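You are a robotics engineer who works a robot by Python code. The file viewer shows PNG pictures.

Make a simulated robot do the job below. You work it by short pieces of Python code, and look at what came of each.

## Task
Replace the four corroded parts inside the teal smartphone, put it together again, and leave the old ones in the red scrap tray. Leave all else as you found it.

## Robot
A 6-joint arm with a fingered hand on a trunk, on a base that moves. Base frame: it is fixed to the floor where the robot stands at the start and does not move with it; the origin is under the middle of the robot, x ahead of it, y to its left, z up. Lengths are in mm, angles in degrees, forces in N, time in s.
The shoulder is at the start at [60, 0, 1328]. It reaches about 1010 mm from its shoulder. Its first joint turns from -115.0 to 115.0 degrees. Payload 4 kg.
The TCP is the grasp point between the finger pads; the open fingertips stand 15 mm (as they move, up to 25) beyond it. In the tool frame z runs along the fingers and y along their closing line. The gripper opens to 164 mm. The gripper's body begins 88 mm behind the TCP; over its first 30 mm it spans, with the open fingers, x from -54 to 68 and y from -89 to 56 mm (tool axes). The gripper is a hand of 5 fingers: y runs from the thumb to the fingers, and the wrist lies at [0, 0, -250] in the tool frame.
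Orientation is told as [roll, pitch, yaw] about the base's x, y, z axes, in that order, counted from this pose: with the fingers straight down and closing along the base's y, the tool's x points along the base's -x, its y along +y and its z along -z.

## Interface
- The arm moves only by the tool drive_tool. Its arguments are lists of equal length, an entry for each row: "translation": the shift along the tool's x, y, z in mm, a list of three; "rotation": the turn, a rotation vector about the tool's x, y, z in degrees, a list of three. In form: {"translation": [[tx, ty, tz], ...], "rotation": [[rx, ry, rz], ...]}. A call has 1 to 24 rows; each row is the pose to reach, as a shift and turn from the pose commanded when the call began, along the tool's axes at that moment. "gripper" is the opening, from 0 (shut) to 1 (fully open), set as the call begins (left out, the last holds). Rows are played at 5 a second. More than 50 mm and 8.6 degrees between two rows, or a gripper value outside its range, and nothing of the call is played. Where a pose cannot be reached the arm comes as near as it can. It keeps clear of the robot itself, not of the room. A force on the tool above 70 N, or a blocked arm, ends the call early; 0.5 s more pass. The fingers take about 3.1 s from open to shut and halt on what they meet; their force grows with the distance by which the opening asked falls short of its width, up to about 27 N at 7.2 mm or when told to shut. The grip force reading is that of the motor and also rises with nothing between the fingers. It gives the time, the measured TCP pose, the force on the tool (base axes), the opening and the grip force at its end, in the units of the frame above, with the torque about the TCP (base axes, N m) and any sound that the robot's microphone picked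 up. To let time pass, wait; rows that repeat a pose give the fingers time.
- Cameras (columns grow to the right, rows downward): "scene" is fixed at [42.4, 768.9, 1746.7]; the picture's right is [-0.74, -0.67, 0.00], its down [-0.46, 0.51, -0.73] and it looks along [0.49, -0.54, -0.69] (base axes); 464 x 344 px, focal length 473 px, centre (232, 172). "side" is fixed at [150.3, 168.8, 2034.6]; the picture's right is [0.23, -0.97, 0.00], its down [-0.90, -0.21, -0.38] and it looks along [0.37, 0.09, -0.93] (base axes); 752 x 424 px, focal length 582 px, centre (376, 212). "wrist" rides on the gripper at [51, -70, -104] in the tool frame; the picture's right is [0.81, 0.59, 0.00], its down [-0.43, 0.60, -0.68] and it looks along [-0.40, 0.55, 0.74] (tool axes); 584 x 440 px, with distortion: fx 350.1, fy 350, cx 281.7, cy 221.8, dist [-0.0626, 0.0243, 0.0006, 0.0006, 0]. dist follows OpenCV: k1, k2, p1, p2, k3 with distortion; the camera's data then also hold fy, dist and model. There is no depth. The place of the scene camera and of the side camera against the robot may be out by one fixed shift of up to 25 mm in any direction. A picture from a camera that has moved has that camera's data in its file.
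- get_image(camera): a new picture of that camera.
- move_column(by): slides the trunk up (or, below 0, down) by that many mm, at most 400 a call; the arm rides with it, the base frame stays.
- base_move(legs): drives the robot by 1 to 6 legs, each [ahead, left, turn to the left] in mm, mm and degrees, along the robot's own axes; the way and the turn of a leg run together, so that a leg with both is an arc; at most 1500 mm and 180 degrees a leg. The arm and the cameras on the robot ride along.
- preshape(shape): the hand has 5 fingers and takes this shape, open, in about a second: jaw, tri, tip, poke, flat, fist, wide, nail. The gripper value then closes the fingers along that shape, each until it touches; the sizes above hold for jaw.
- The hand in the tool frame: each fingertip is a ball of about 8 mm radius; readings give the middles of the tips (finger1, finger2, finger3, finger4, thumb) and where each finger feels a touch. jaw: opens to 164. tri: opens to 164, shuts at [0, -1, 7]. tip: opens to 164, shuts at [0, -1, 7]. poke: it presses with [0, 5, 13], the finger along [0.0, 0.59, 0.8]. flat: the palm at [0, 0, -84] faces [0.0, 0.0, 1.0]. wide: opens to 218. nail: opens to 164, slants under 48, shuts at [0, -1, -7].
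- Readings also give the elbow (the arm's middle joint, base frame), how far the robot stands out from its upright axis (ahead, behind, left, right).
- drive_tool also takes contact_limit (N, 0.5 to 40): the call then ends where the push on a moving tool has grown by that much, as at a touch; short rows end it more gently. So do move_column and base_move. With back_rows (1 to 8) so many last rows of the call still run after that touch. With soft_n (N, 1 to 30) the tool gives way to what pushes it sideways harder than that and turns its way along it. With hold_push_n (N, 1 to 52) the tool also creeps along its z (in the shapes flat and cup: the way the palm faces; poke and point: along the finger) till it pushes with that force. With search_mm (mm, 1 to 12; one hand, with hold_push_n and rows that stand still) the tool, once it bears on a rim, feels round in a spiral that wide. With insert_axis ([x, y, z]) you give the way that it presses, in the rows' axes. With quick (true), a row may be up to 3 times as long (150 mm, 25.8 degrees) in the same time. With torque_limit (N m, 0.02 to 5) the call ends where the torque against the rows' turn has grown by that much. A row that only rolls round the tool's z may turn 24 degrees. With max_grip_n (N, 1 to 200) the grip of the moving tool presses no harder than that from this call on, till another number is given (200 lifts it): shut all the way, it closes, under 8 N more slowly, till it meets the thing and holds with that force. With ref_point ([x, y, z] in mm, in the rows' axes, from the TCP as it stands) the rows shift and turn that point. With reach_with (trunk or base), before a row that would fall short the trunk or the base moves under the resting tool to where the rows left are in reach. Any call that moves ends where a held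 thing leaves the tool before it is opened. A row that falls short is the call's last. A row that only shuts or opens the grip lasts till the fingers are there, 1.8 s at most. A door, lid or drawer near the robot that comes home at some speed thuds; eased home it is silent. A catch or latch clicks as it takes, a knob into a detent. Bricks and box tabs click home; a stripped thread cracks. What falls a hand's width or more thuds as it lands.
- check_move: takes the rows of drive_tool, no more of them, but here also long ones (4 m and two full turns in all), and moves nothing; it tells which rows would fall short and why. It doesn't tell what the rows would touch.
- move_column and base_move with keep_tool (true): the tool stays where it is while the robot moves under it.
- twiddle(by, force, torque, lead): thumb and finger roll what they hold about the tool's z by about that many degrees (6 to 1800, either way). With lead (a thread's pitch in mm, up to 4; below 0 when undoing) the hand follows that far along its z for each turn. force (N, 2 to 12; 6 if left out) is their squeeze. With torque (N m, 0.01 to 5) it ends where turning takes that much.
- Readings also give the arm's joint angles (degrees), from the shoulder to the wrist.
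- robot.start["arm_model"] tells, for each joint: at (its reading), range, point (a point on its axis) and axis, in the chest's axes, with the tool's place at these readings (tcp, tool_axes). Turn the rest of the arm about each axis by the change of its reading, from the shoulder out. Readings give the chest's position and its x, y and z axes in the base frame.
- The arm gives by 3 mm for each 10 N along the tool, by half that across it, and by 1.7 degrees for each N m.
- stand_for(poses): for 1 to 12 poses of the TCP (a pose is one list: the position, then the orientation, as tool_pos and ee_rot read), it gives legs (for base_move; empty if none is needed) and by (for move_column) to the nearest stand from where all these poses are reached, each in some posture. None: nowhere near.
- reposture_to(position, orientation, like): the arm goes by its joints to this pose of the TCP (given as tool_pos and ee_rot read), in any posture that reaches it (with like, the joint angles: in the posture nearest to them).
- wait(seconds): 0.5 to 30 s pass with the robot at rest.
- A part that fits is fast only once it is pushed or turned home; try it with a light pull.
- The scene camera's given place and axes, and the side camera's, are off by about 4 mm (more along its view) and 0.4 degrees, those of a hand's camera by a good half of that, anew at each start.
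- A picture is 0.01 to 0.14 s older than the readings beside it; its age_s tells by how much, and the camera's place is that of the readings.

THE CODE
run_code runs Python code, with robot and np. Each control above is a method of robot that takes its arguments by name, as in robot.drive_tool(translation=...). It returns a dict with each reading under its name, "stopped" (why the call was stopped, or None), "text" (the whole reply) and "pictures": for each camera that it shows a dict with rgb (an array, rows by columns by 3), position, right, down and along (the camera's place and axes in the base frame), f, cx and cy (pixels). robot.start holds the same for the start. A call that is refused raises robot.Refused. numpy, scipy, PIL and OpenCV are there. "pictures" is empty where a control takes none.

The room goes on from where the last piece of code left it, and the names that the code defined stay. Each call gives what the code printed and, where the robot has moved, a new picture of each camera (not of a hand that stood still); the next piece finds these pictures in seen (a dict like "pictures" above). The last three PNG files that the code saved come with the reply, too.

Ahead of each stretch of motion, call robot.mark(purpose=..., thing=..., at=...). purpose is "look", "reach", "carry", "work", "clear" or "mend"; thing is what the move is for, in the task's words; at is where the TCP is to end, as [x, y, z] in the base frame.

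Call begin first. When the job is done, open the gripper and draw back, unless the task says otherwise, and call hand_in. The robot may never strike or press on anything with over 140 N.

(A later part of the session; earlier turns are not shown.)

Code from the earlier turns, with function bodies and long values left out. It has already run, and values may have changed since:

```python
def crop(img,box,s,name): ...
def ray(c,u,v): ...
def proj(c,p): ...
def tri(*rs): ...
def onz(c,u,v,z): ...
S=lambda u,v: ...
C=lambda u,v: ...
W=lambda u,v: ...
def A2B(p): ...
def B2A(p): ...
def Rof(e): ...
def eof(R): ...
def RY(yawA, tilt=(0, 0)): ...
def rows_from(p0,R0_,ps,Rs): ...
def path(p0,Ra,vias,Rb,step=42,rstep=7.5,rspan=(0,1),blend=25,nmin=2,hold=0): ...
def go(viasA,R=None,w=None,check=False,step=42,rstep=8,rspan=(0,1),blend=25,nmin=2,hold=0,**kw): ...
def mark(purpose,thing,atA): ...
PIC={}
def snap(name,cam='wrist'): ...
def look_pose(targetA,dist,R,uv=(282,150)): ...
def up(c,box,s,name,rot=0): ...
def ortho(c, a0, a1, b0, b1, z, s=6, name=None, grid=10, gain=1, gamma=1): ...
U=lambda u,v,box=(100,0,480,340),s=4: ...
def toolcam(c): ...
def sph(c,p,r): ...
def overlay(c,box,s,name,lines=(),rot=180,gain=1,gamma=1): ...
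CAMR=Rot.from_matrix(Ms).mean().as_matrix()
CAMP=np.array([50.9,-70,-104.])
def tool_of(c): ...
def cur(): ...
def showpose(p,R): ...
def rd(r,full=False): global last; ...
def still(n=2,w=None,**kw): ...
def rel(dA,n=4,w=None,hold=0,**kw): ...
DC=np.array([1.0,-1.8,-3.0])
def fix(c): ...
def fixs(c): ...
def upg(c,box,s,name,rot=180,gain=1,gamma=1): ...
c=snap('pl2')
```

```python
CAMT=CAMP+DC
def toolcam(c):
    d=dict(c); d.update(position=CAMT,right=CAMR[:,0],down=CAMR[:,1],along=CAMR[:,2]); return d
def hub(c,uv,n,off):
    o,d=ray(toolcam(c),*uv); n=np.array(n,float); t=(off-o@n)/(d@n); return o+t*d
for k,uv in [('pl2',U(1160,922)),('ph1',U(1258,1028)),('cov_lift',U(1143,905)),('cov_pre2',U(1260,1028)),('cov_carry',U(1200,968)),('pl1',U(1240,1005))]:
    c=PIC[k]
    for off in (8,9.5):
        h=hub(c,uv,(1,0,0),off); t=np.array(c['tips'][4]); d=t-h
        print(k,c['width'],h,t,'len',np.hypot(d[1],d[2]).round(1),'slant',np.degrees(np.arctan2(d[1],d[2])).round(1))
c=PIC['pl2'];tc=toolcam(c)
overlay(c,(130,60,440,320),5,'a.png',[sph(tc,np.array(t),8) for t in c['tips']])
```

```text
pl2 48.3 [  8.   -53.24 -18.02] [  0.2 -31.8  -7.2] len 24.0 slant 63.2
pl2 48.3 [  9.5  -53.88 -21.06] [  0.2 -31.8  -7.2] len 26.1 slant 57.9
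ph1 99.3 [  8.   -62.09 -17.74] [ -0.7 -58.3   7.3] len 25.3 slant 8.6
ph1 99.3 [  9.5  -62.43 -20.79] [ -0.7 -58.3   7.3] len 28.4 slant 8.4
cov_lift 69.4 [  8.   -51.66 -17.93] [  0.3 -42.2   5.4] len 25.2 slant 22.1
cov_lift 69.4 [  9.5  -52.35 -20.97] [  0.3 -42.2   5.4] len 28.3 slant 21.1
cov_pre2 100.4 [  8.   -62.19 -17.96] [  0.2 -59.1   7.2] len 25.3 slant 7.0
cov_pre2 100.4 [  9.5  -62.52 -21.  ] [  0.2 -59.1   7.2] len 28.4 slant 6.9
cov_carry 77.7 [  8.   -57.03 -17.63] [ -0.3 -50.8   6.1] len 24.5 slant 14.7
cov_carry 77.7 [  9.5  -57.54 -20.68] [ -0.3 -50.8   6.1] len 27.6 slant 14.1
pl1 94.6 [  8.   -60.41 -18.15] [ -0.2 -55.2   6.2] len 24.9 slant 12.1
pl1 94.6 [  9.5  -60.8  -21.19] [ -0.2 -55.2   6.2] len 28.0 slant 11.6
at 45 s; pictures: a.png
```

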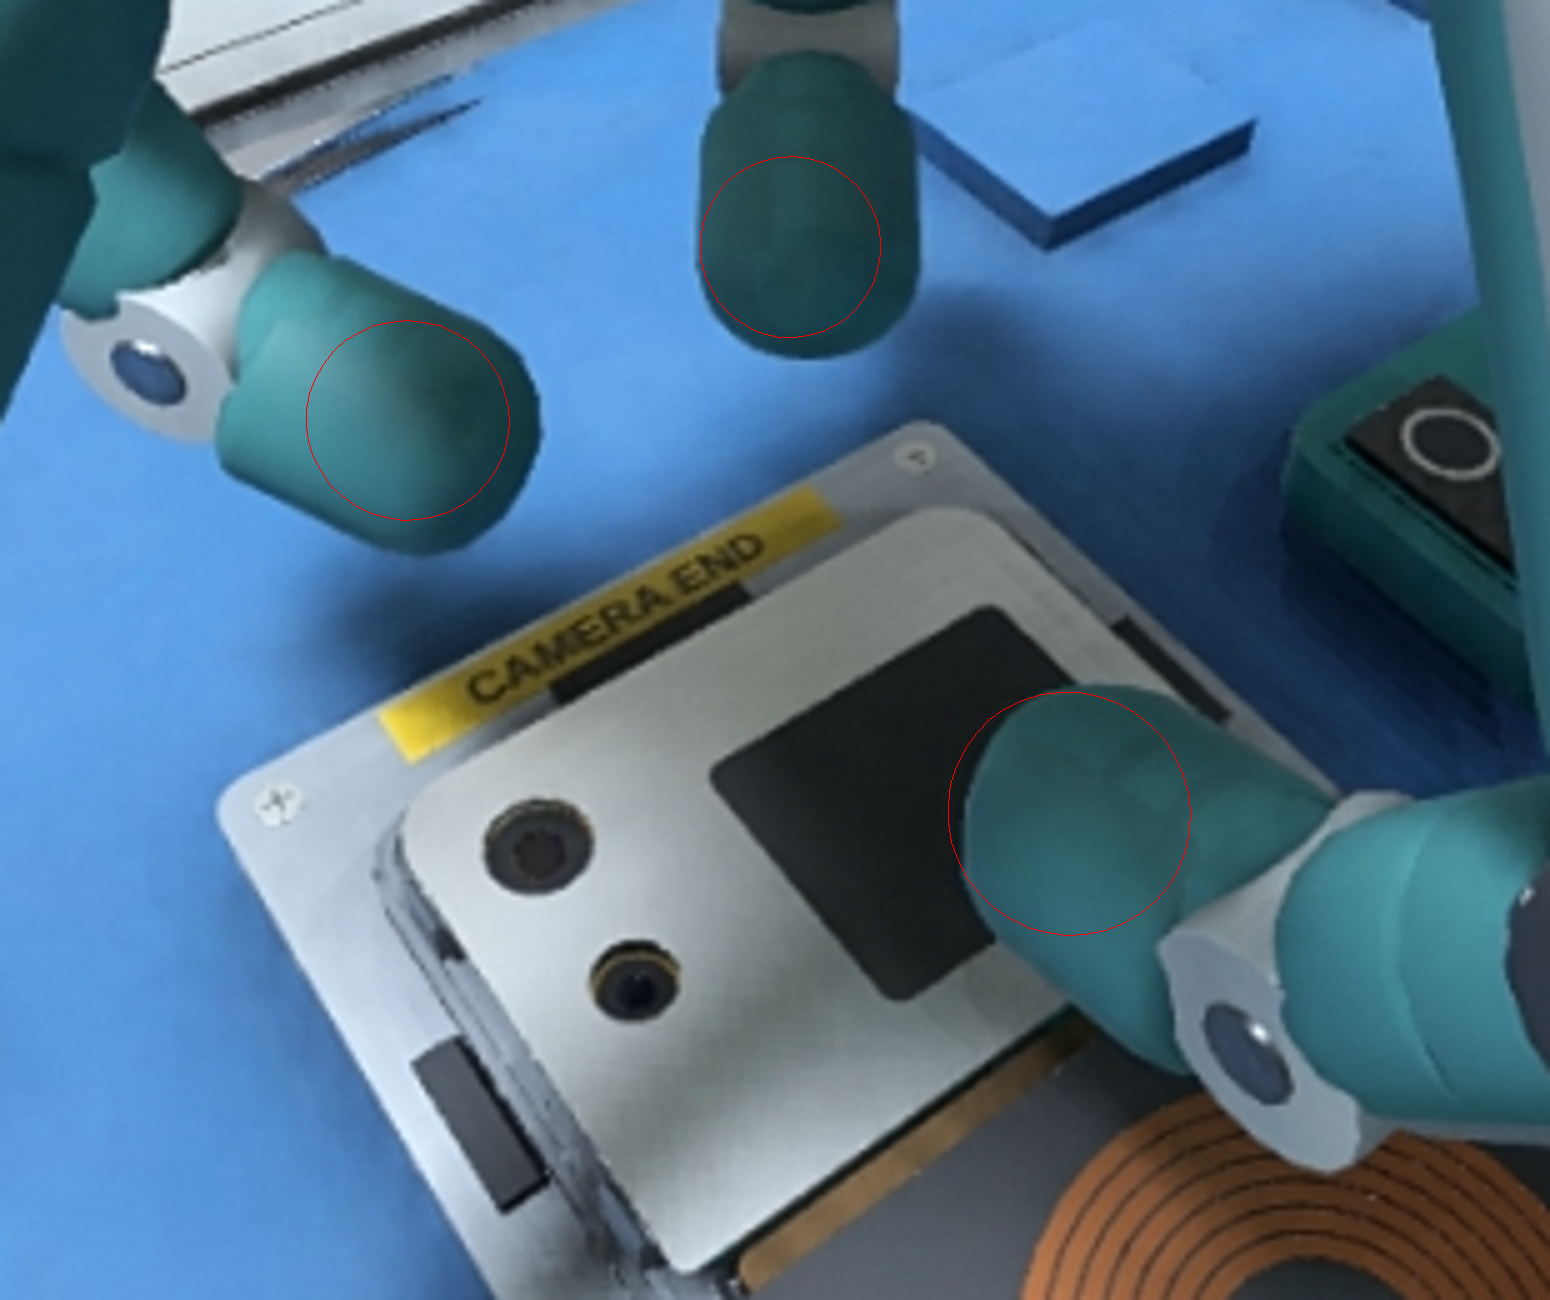

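```python
rd(robot.preshape(shape='tri'))
go([(633.7,33.4,886)],RY(-90),w=50,nmin=10)
print(last['fingertips'])
c=snap('pl3')
h=None
up(c,(100,0,480,340),4,'a.png',180)
ortho(fix(c),540,690,-30,110,865,8,'b.png')
```

```text
t 46.3 A [631.77  35.48 895.64] rot [  0.02  -0.01 -89.85] read [632.35  35.17 895.2 ] F [ 0.1  -0.44 -0.2 ] M [-0.01  0.   -0.01] w 157.1 g 0.0 []
t 50.8 A [633.89  31.85 886.24] rot [  0.04   0.12 -89.98] read [633.26  32.49 886.1 ] F [ 0.05 -0.22  0.1 ] M [ 0.    0.02 -0.01] w 50.6 g 0.1 []
[[113.2, -36.1, -10.9], [19.1, 25.7, 6.1], [-18.8, 25.8, 6.7], [-112.1, -35.9, -10.0], [-0.2, -33.0, 5.5]]
at 51 s; pictures: scene, wrist, side, a.png, b.png
```

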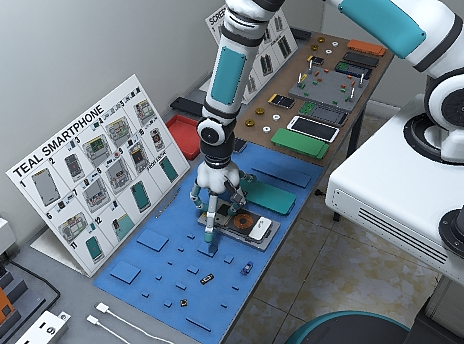

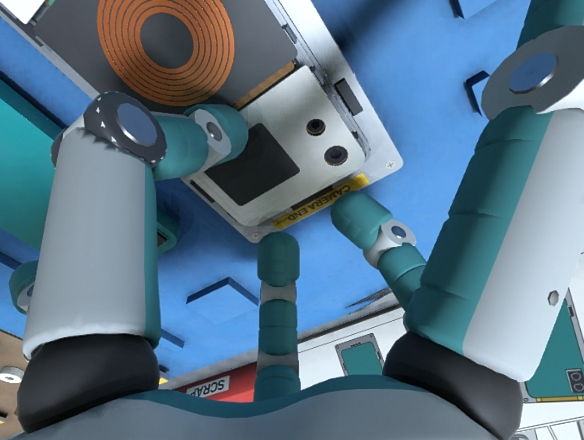

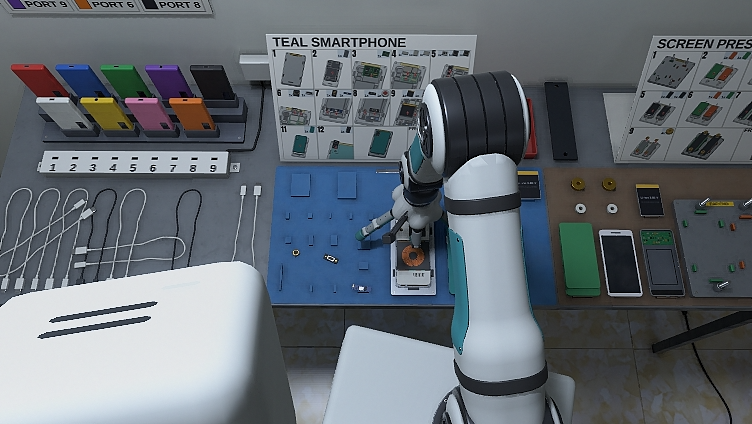

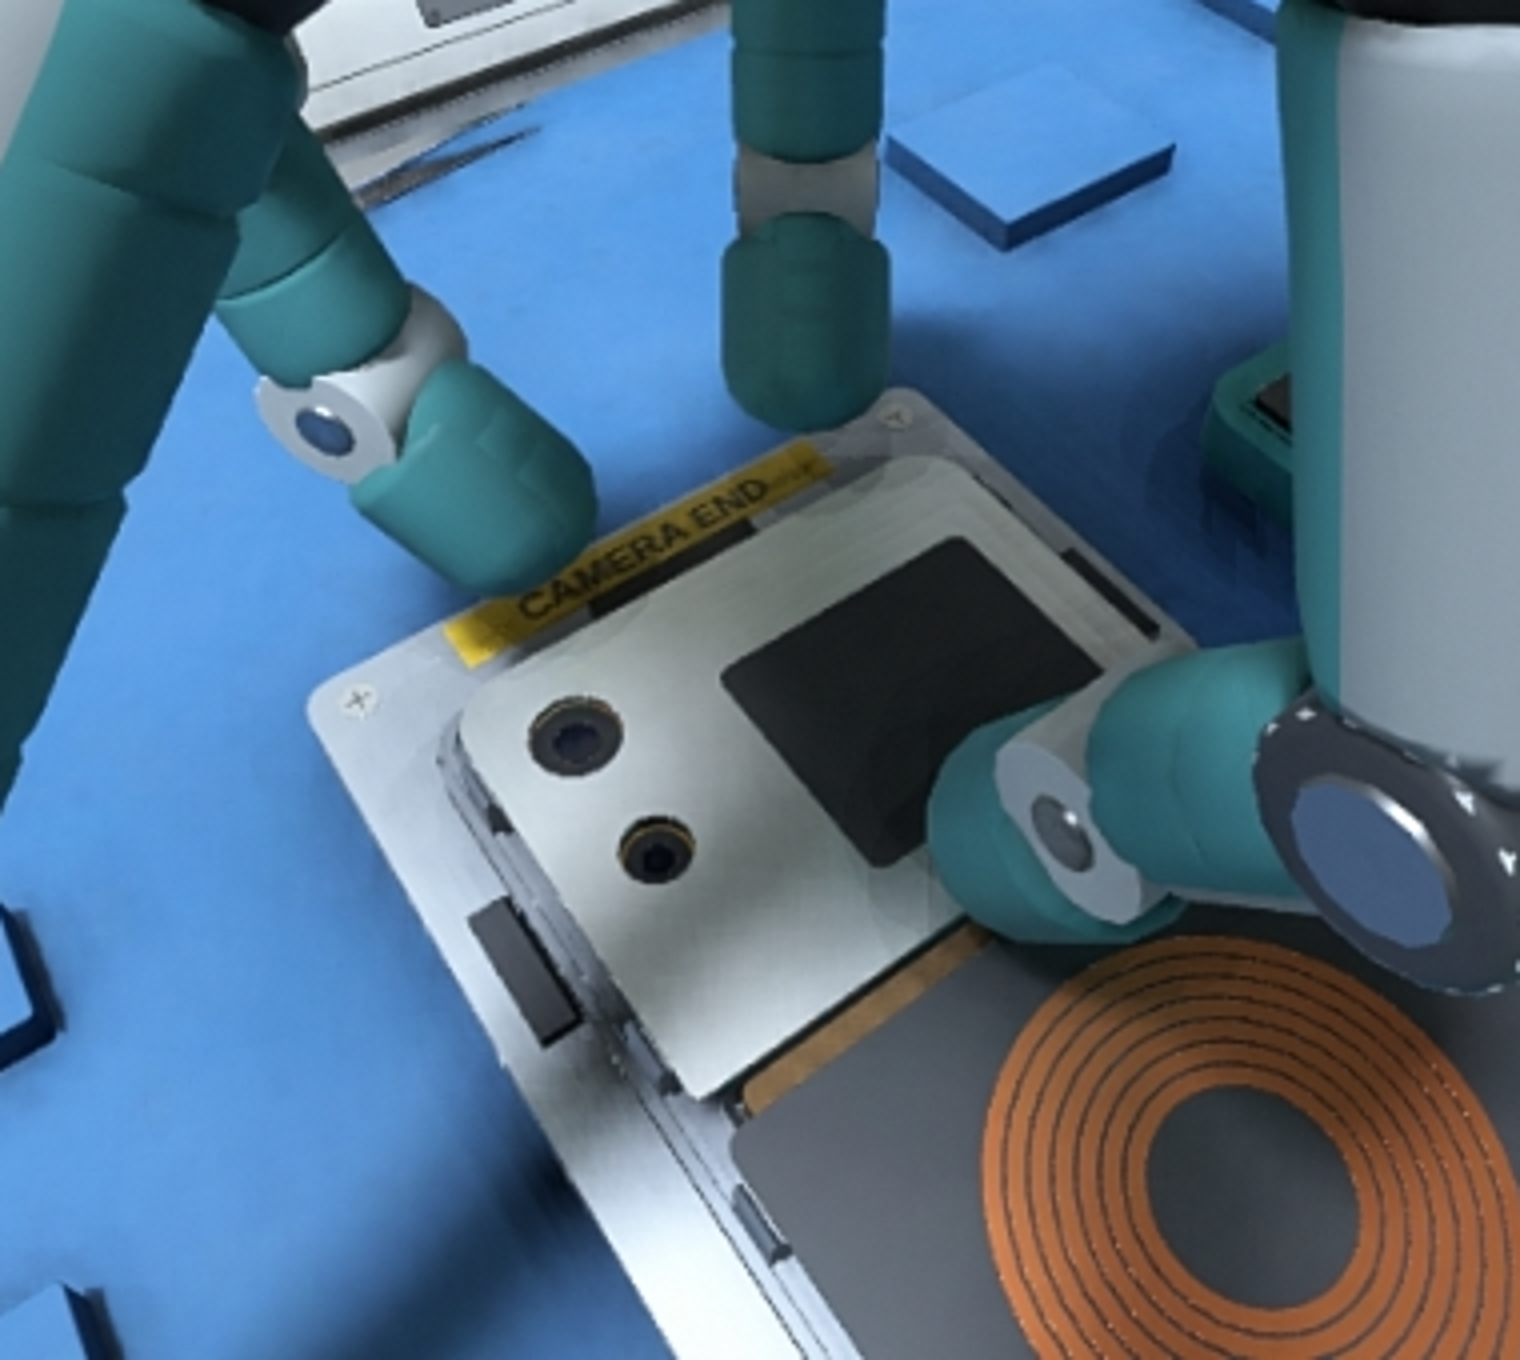

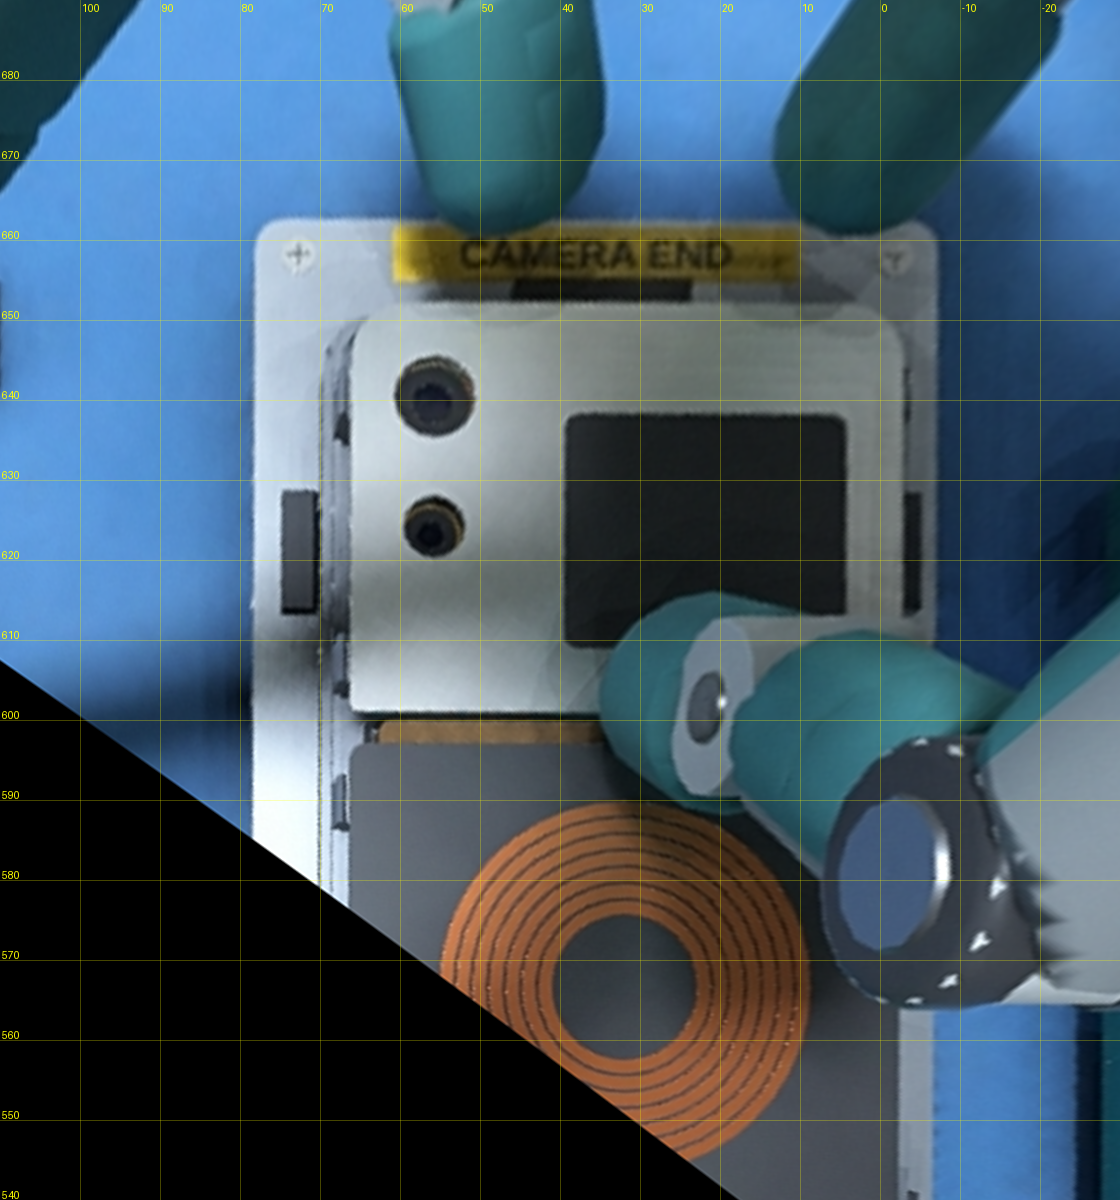

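```python
h=hub(c,U(1062,832),(1,0,0),8); t=np.array(c['tips'][4]); print(np.degrees(np.arctan2(*(t-h)[1:])))
rel((0.8,0,-9),9,contact_limit=2)
print(last['fingertips'])
c=snap('pl4')
up(c,(100,0,480,340),4,'a.png',180)
```

```text
26.348735389444716
t 53.1 A [634.06  33.09 880.52] rot [  0.03   0.02 -89.9 ] read [634.26  32.36 880.1 ] F [-0.44  0.31  1.8 ] M [-0.02  0.12  0.01] w 48.8 g 0.0 ['touch: [-, -, -, -, [-0.2, -32.4, 13.6]]', "stopped in row 9: the force on the tool changed by as much as was asked; the commanded pose now lies on the row's line, as far along as the tool got"]
[[113.2, -36.1, -10.9], [19.1, 25.7, 6.1], [-18.8, 25.8, 6.7], [-112.1, -35.9, -10.0], [-0.5, -32.5, 6.9]]
at 53 s; pictures: scene, wrist, side, a.png
```

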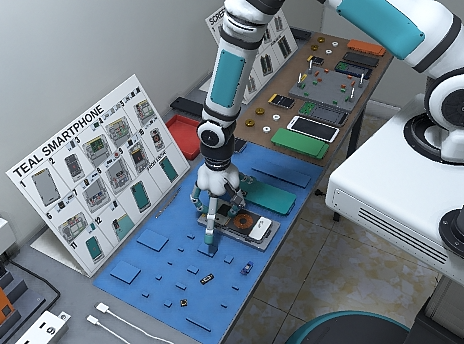

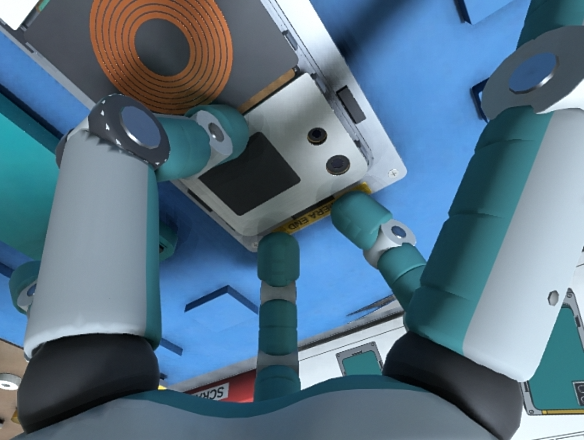

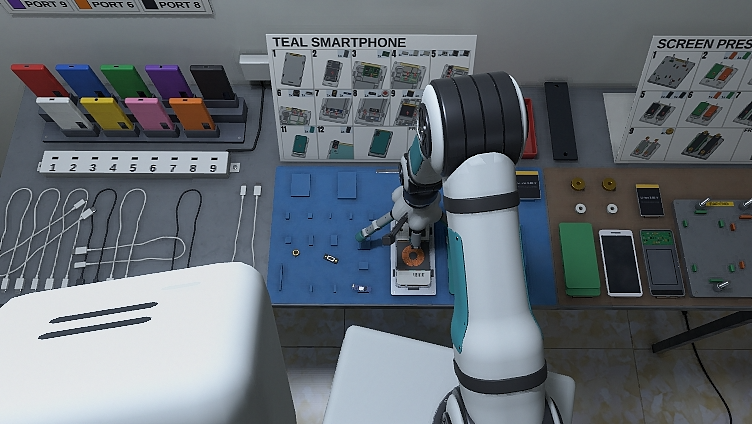

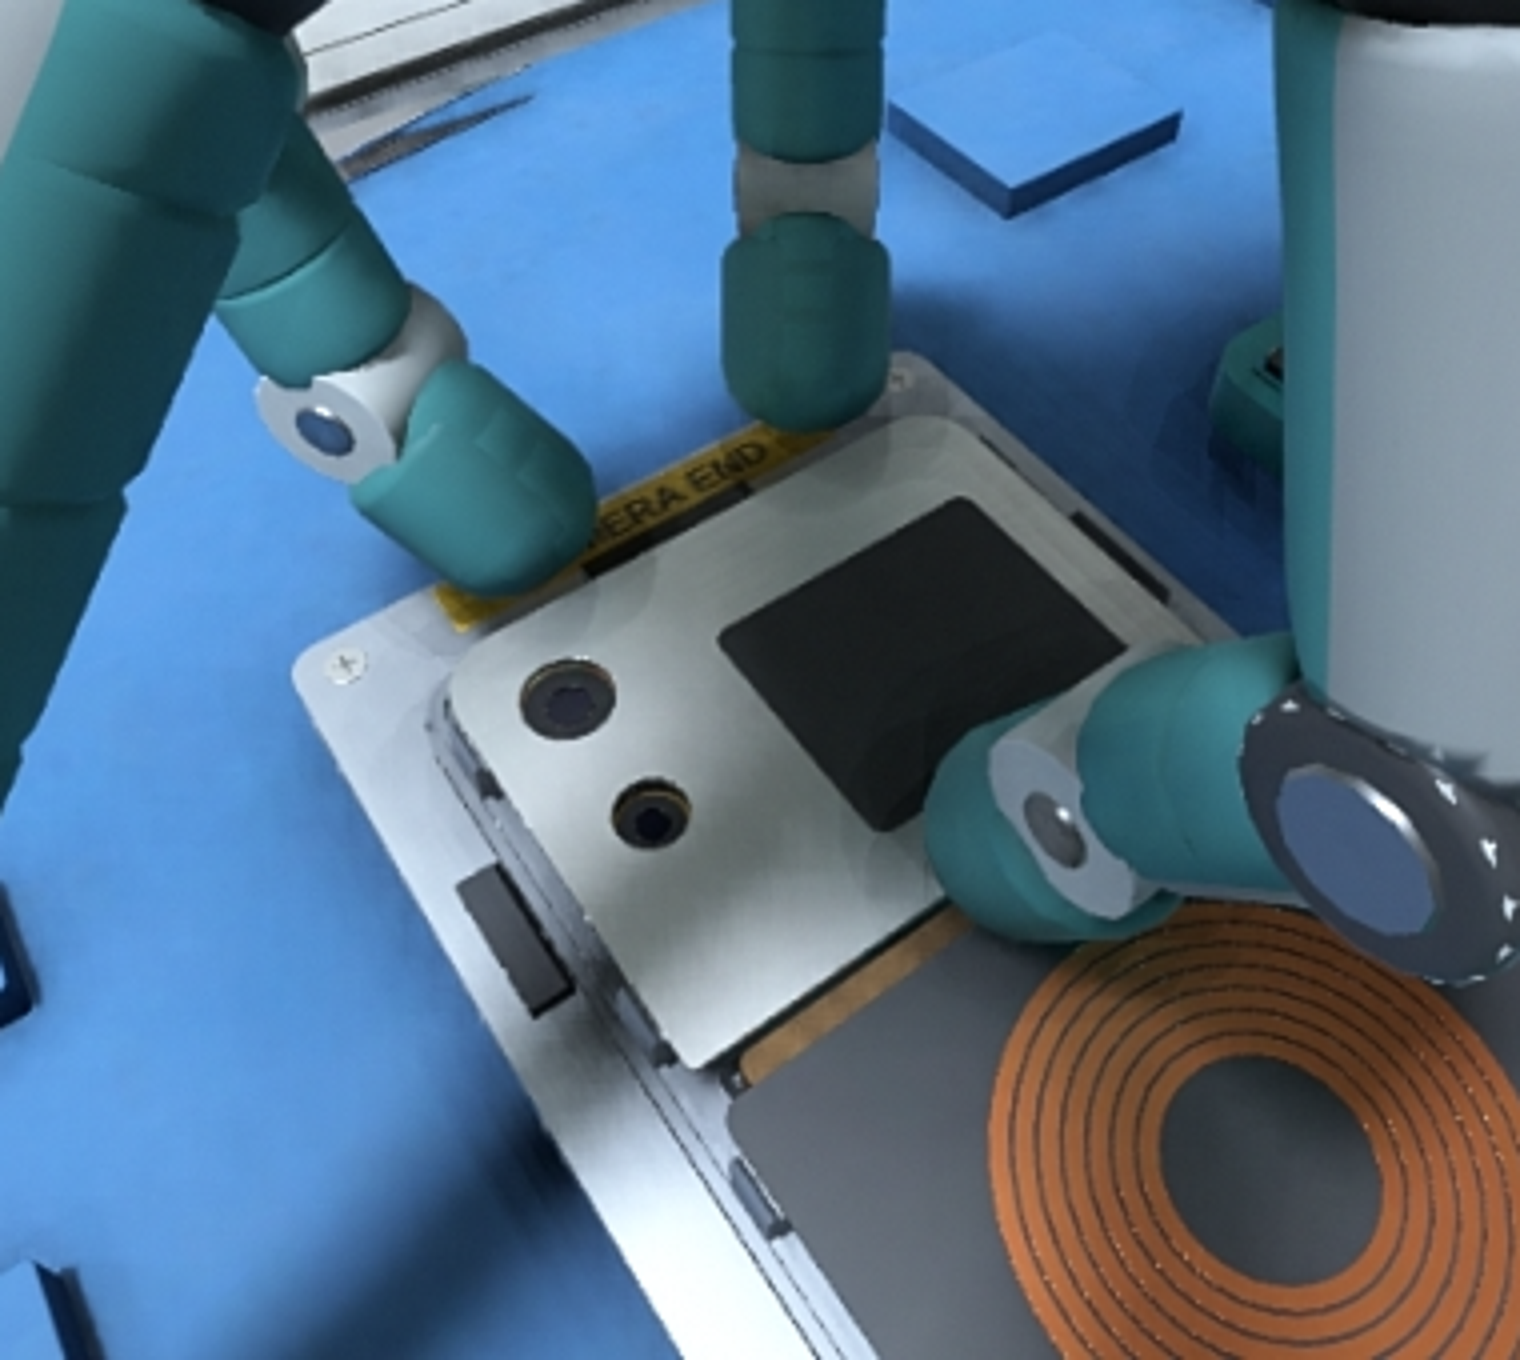

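```python
mark('work','top plate inside the teal smartphone',(634,33,881))
rel((0,0,0.5),1,hold=6,w=0,max_grip_n=12)
print(last['fingertips'])
c=snap('pl5')
up(c,(100,0,480,340),4,'a.png',180)
```

```text
t 55.4 A [632.99  32.88 879.55] rot [ -0.43   0.03 -90.02] read [632.28  33.13 878.2 ] F [-3.04 -1.13  0.9 ] M [-0.05  0.2  -0.01] w 41.1 g 11.8 ['mean force: [-2.05, -1.35, -0.09]', 'touch: [-, [18.2, 20.4, 14.6], [-17.2, 21.0, 14.7], -, [-3.4, -31.0, 15.0]]']
[[90.6, -29.0, 5.4], [15.4, 23.2, 7.3], [-15.4, 23.2, 6.8], [-98.3, -31.7, 1.1], [0.0, -30.1, 7.4]]
at 55 s; pictures: scene, wrist, side, a.png
```

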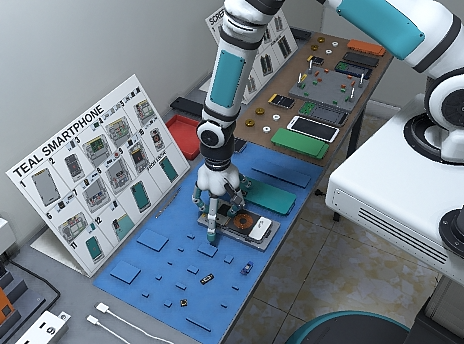

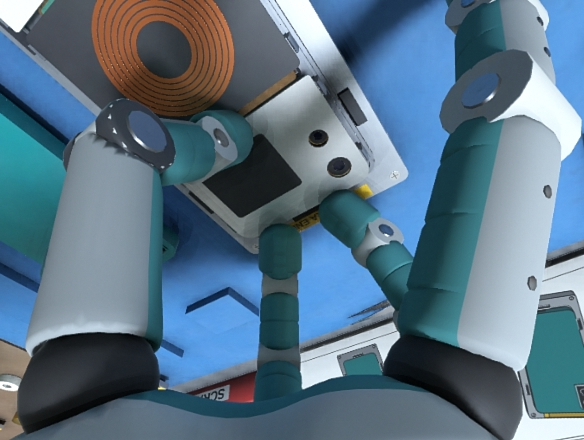

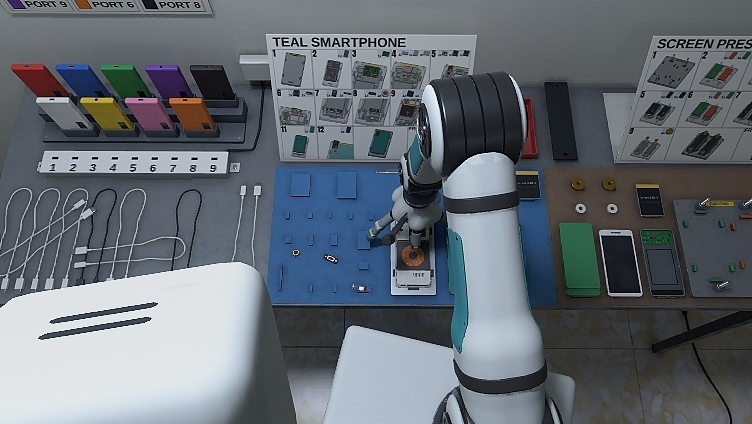

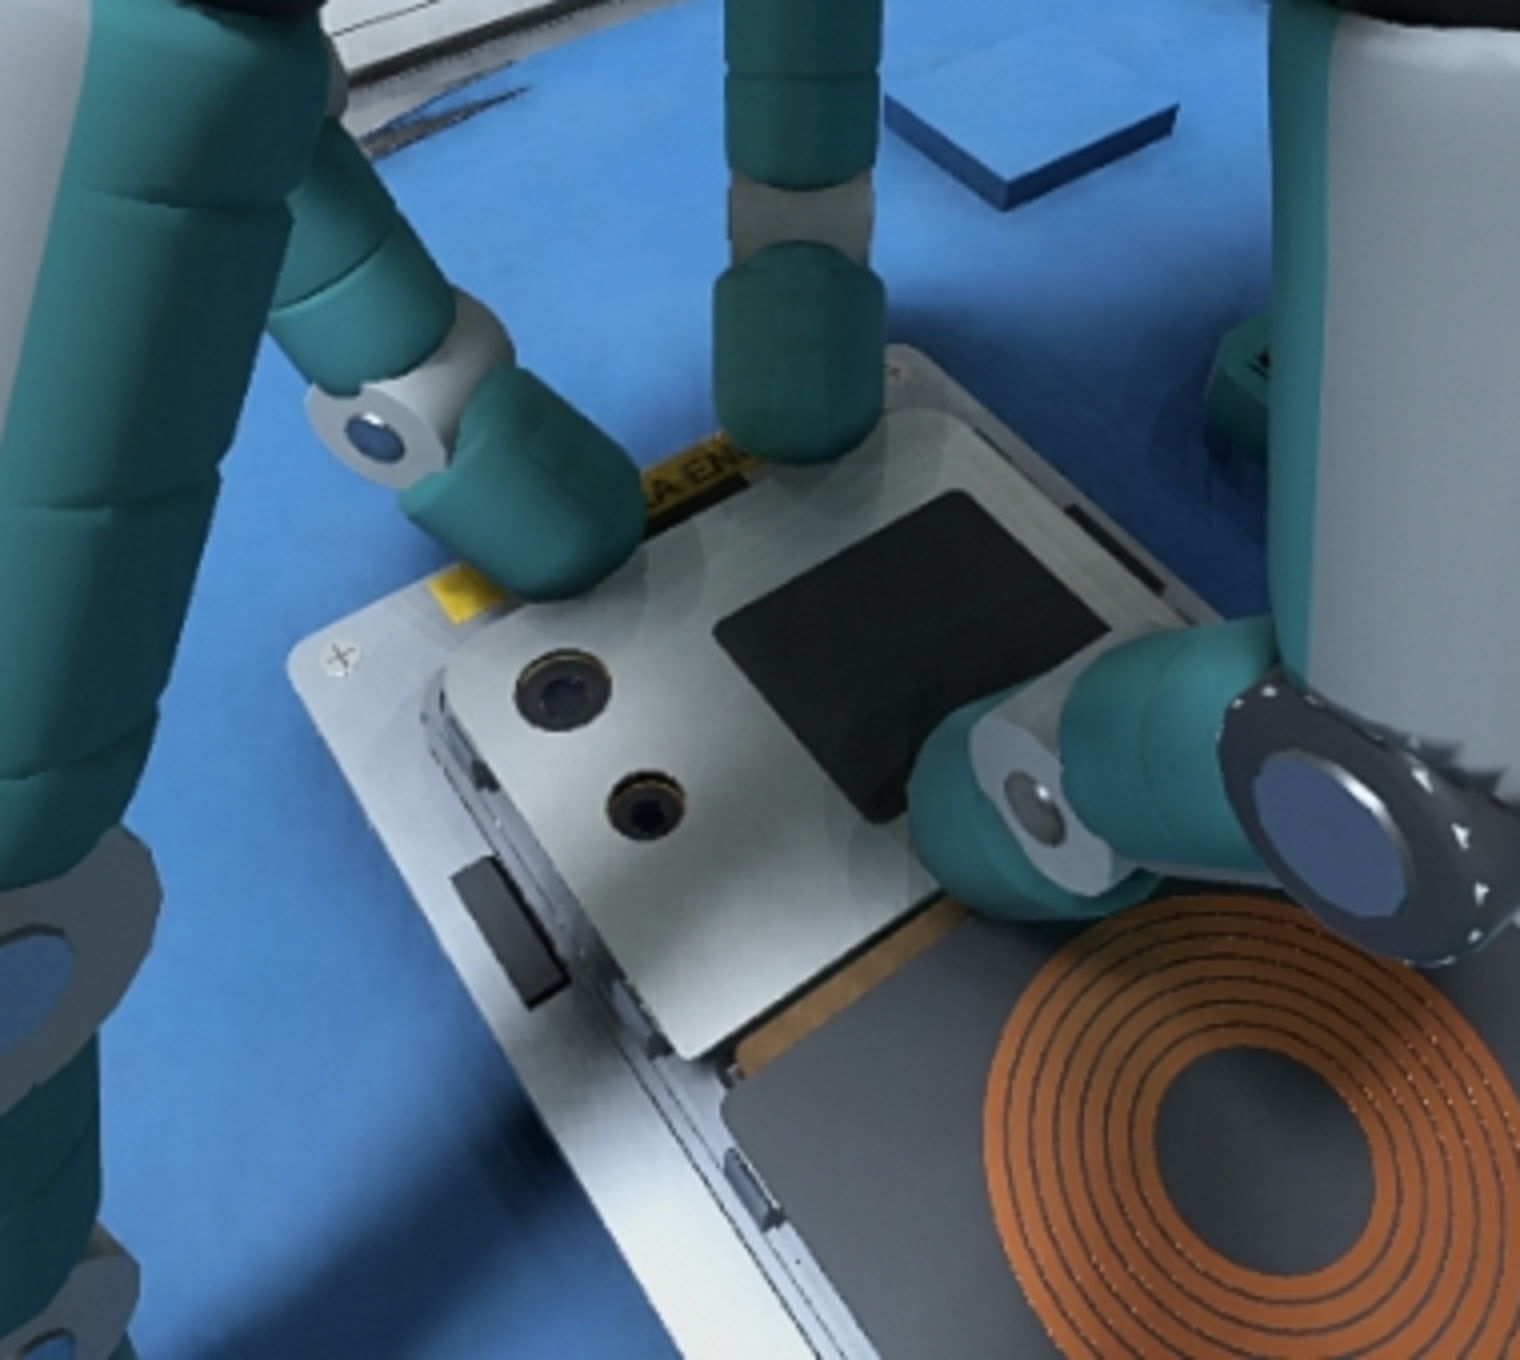

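```python
rel((-0.6,-0.2,6),6,contact_limit=12)
print(last['fingertips'])
c=snap('pl6')
up(c,(100,0,480,340),4,'a.png',180)
```

```text
t 57.0 A [631.8   33.75 883.42] rot [  0.1    0.11 -89.94] read [631.67  33.59 883.7 ] F [0.5  0.81 0.5 ] M [ 0.03 -0.01 -0.02] w 26.1 g 0.0 ['heard: pop', 'stopped in row 6: the held thing left the tool; the commanded pose is now the measured one']
[[110.4, -36.0, -9.8], [13.7, 16.5, 5.2], [-12.1, 16.6, 7.1], [-111.4, -35.7, -9.5], [0.0, -21.6, 5.8]]
at 58 s; pictures: scene, wrist, side, a.png
```

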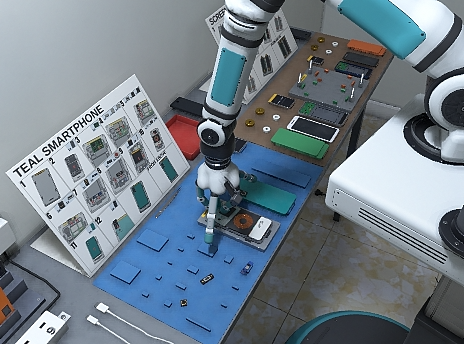

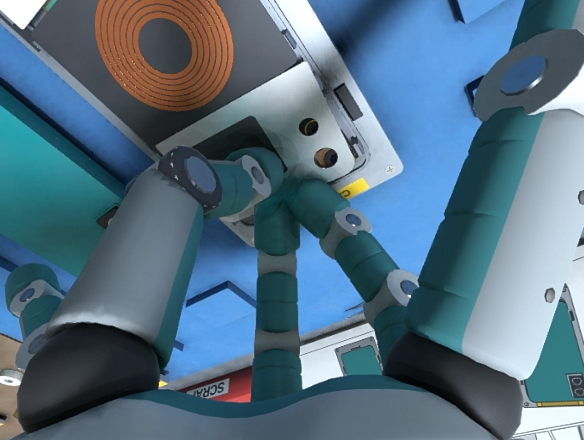

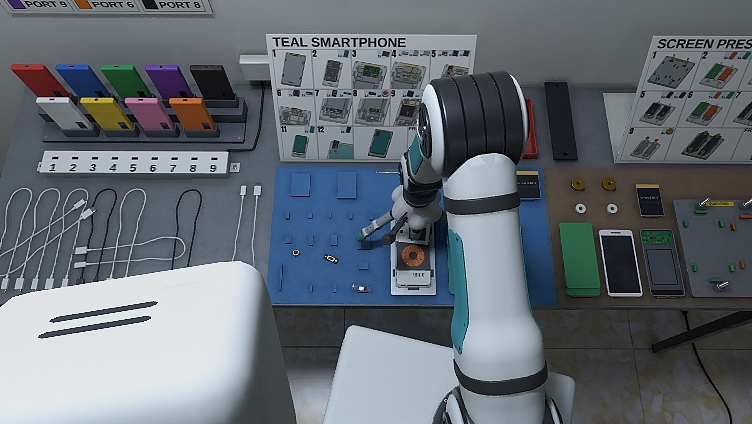

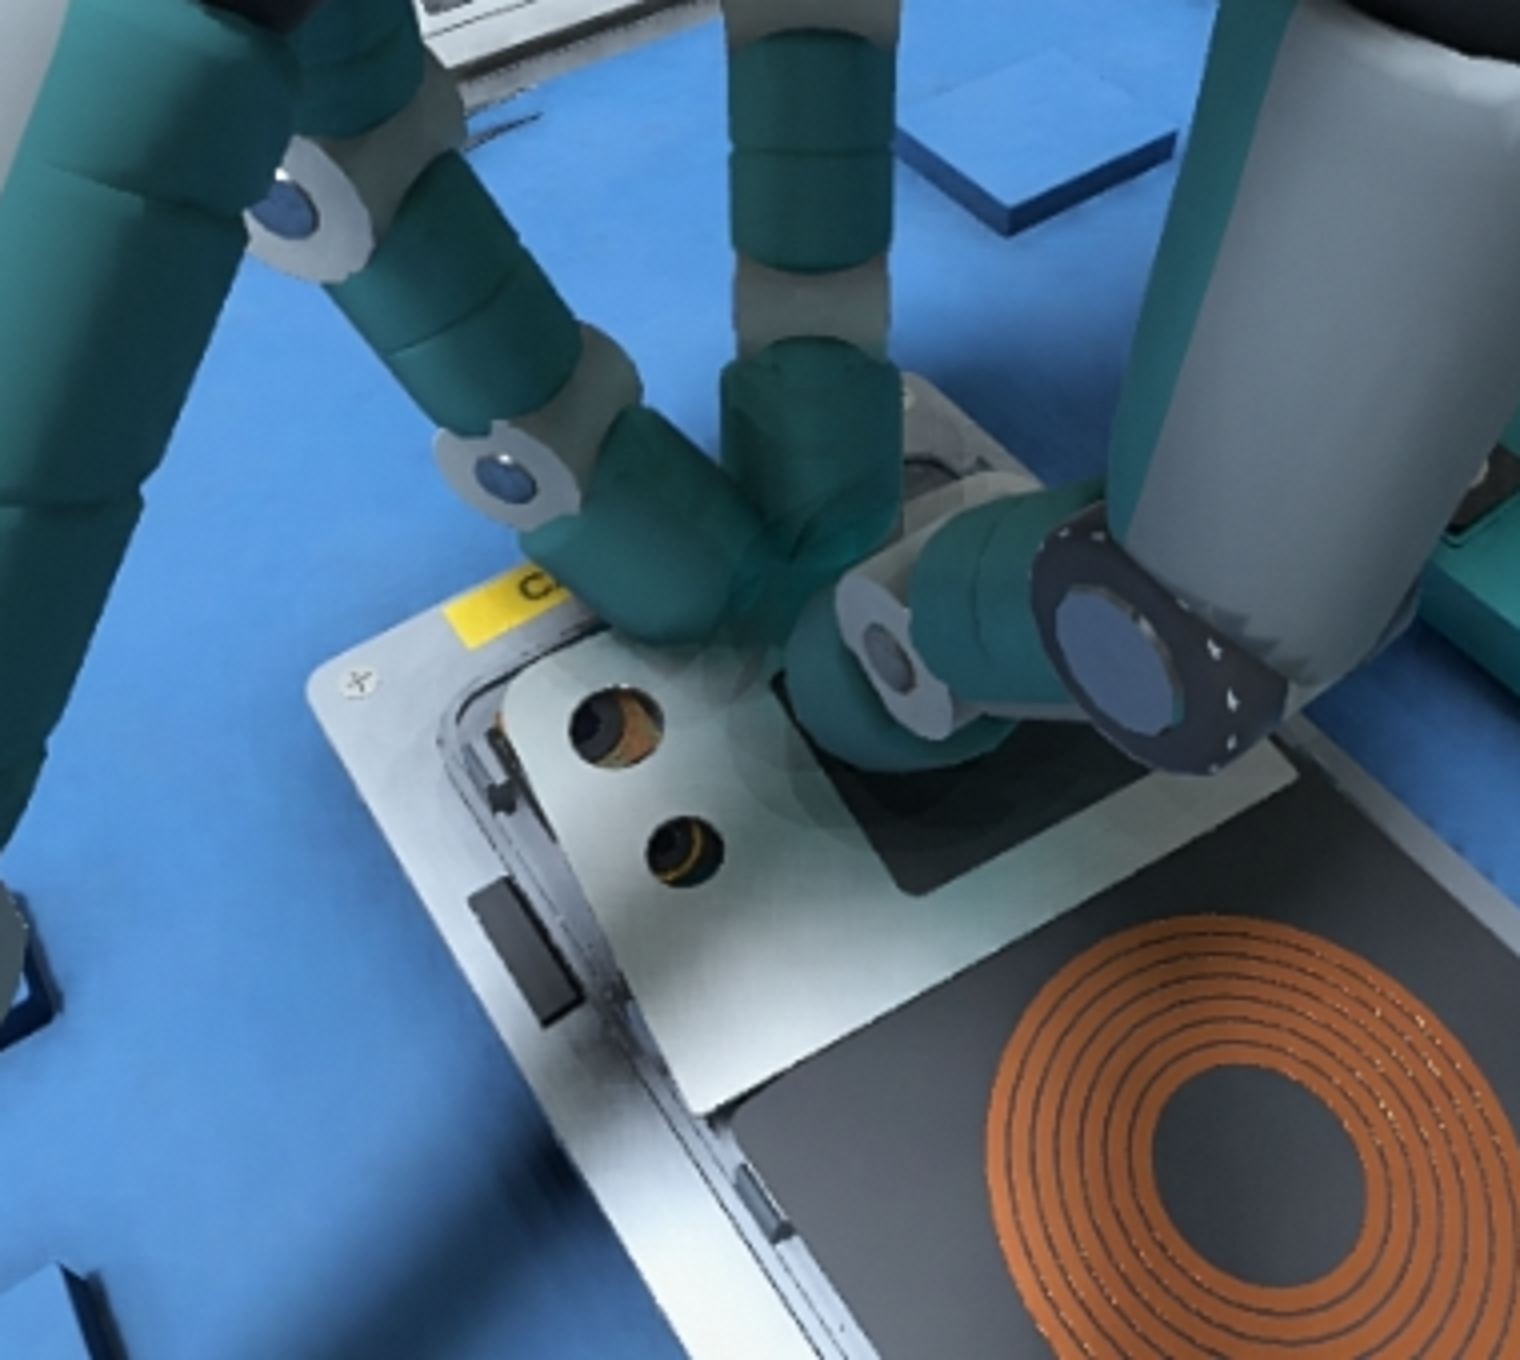

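```python
c=snap('pl7'); print(showpose(*tool_of(c)))
ortho(fix(c),560,680,-20,90,866,10,'a.png',gamma=.8)
upg(c,(230,40,410,210),8,'b.png',gamma=.7)
s=snap('scene2','scene'); crop(s['rgb'],(190,190,290,260),14,'c.png')
```

```text
A [631.8   33.74 883.32] rot [  0.1    0.11 -89.94]
at 58 s; pictures: a.png, b.png, c.png
```

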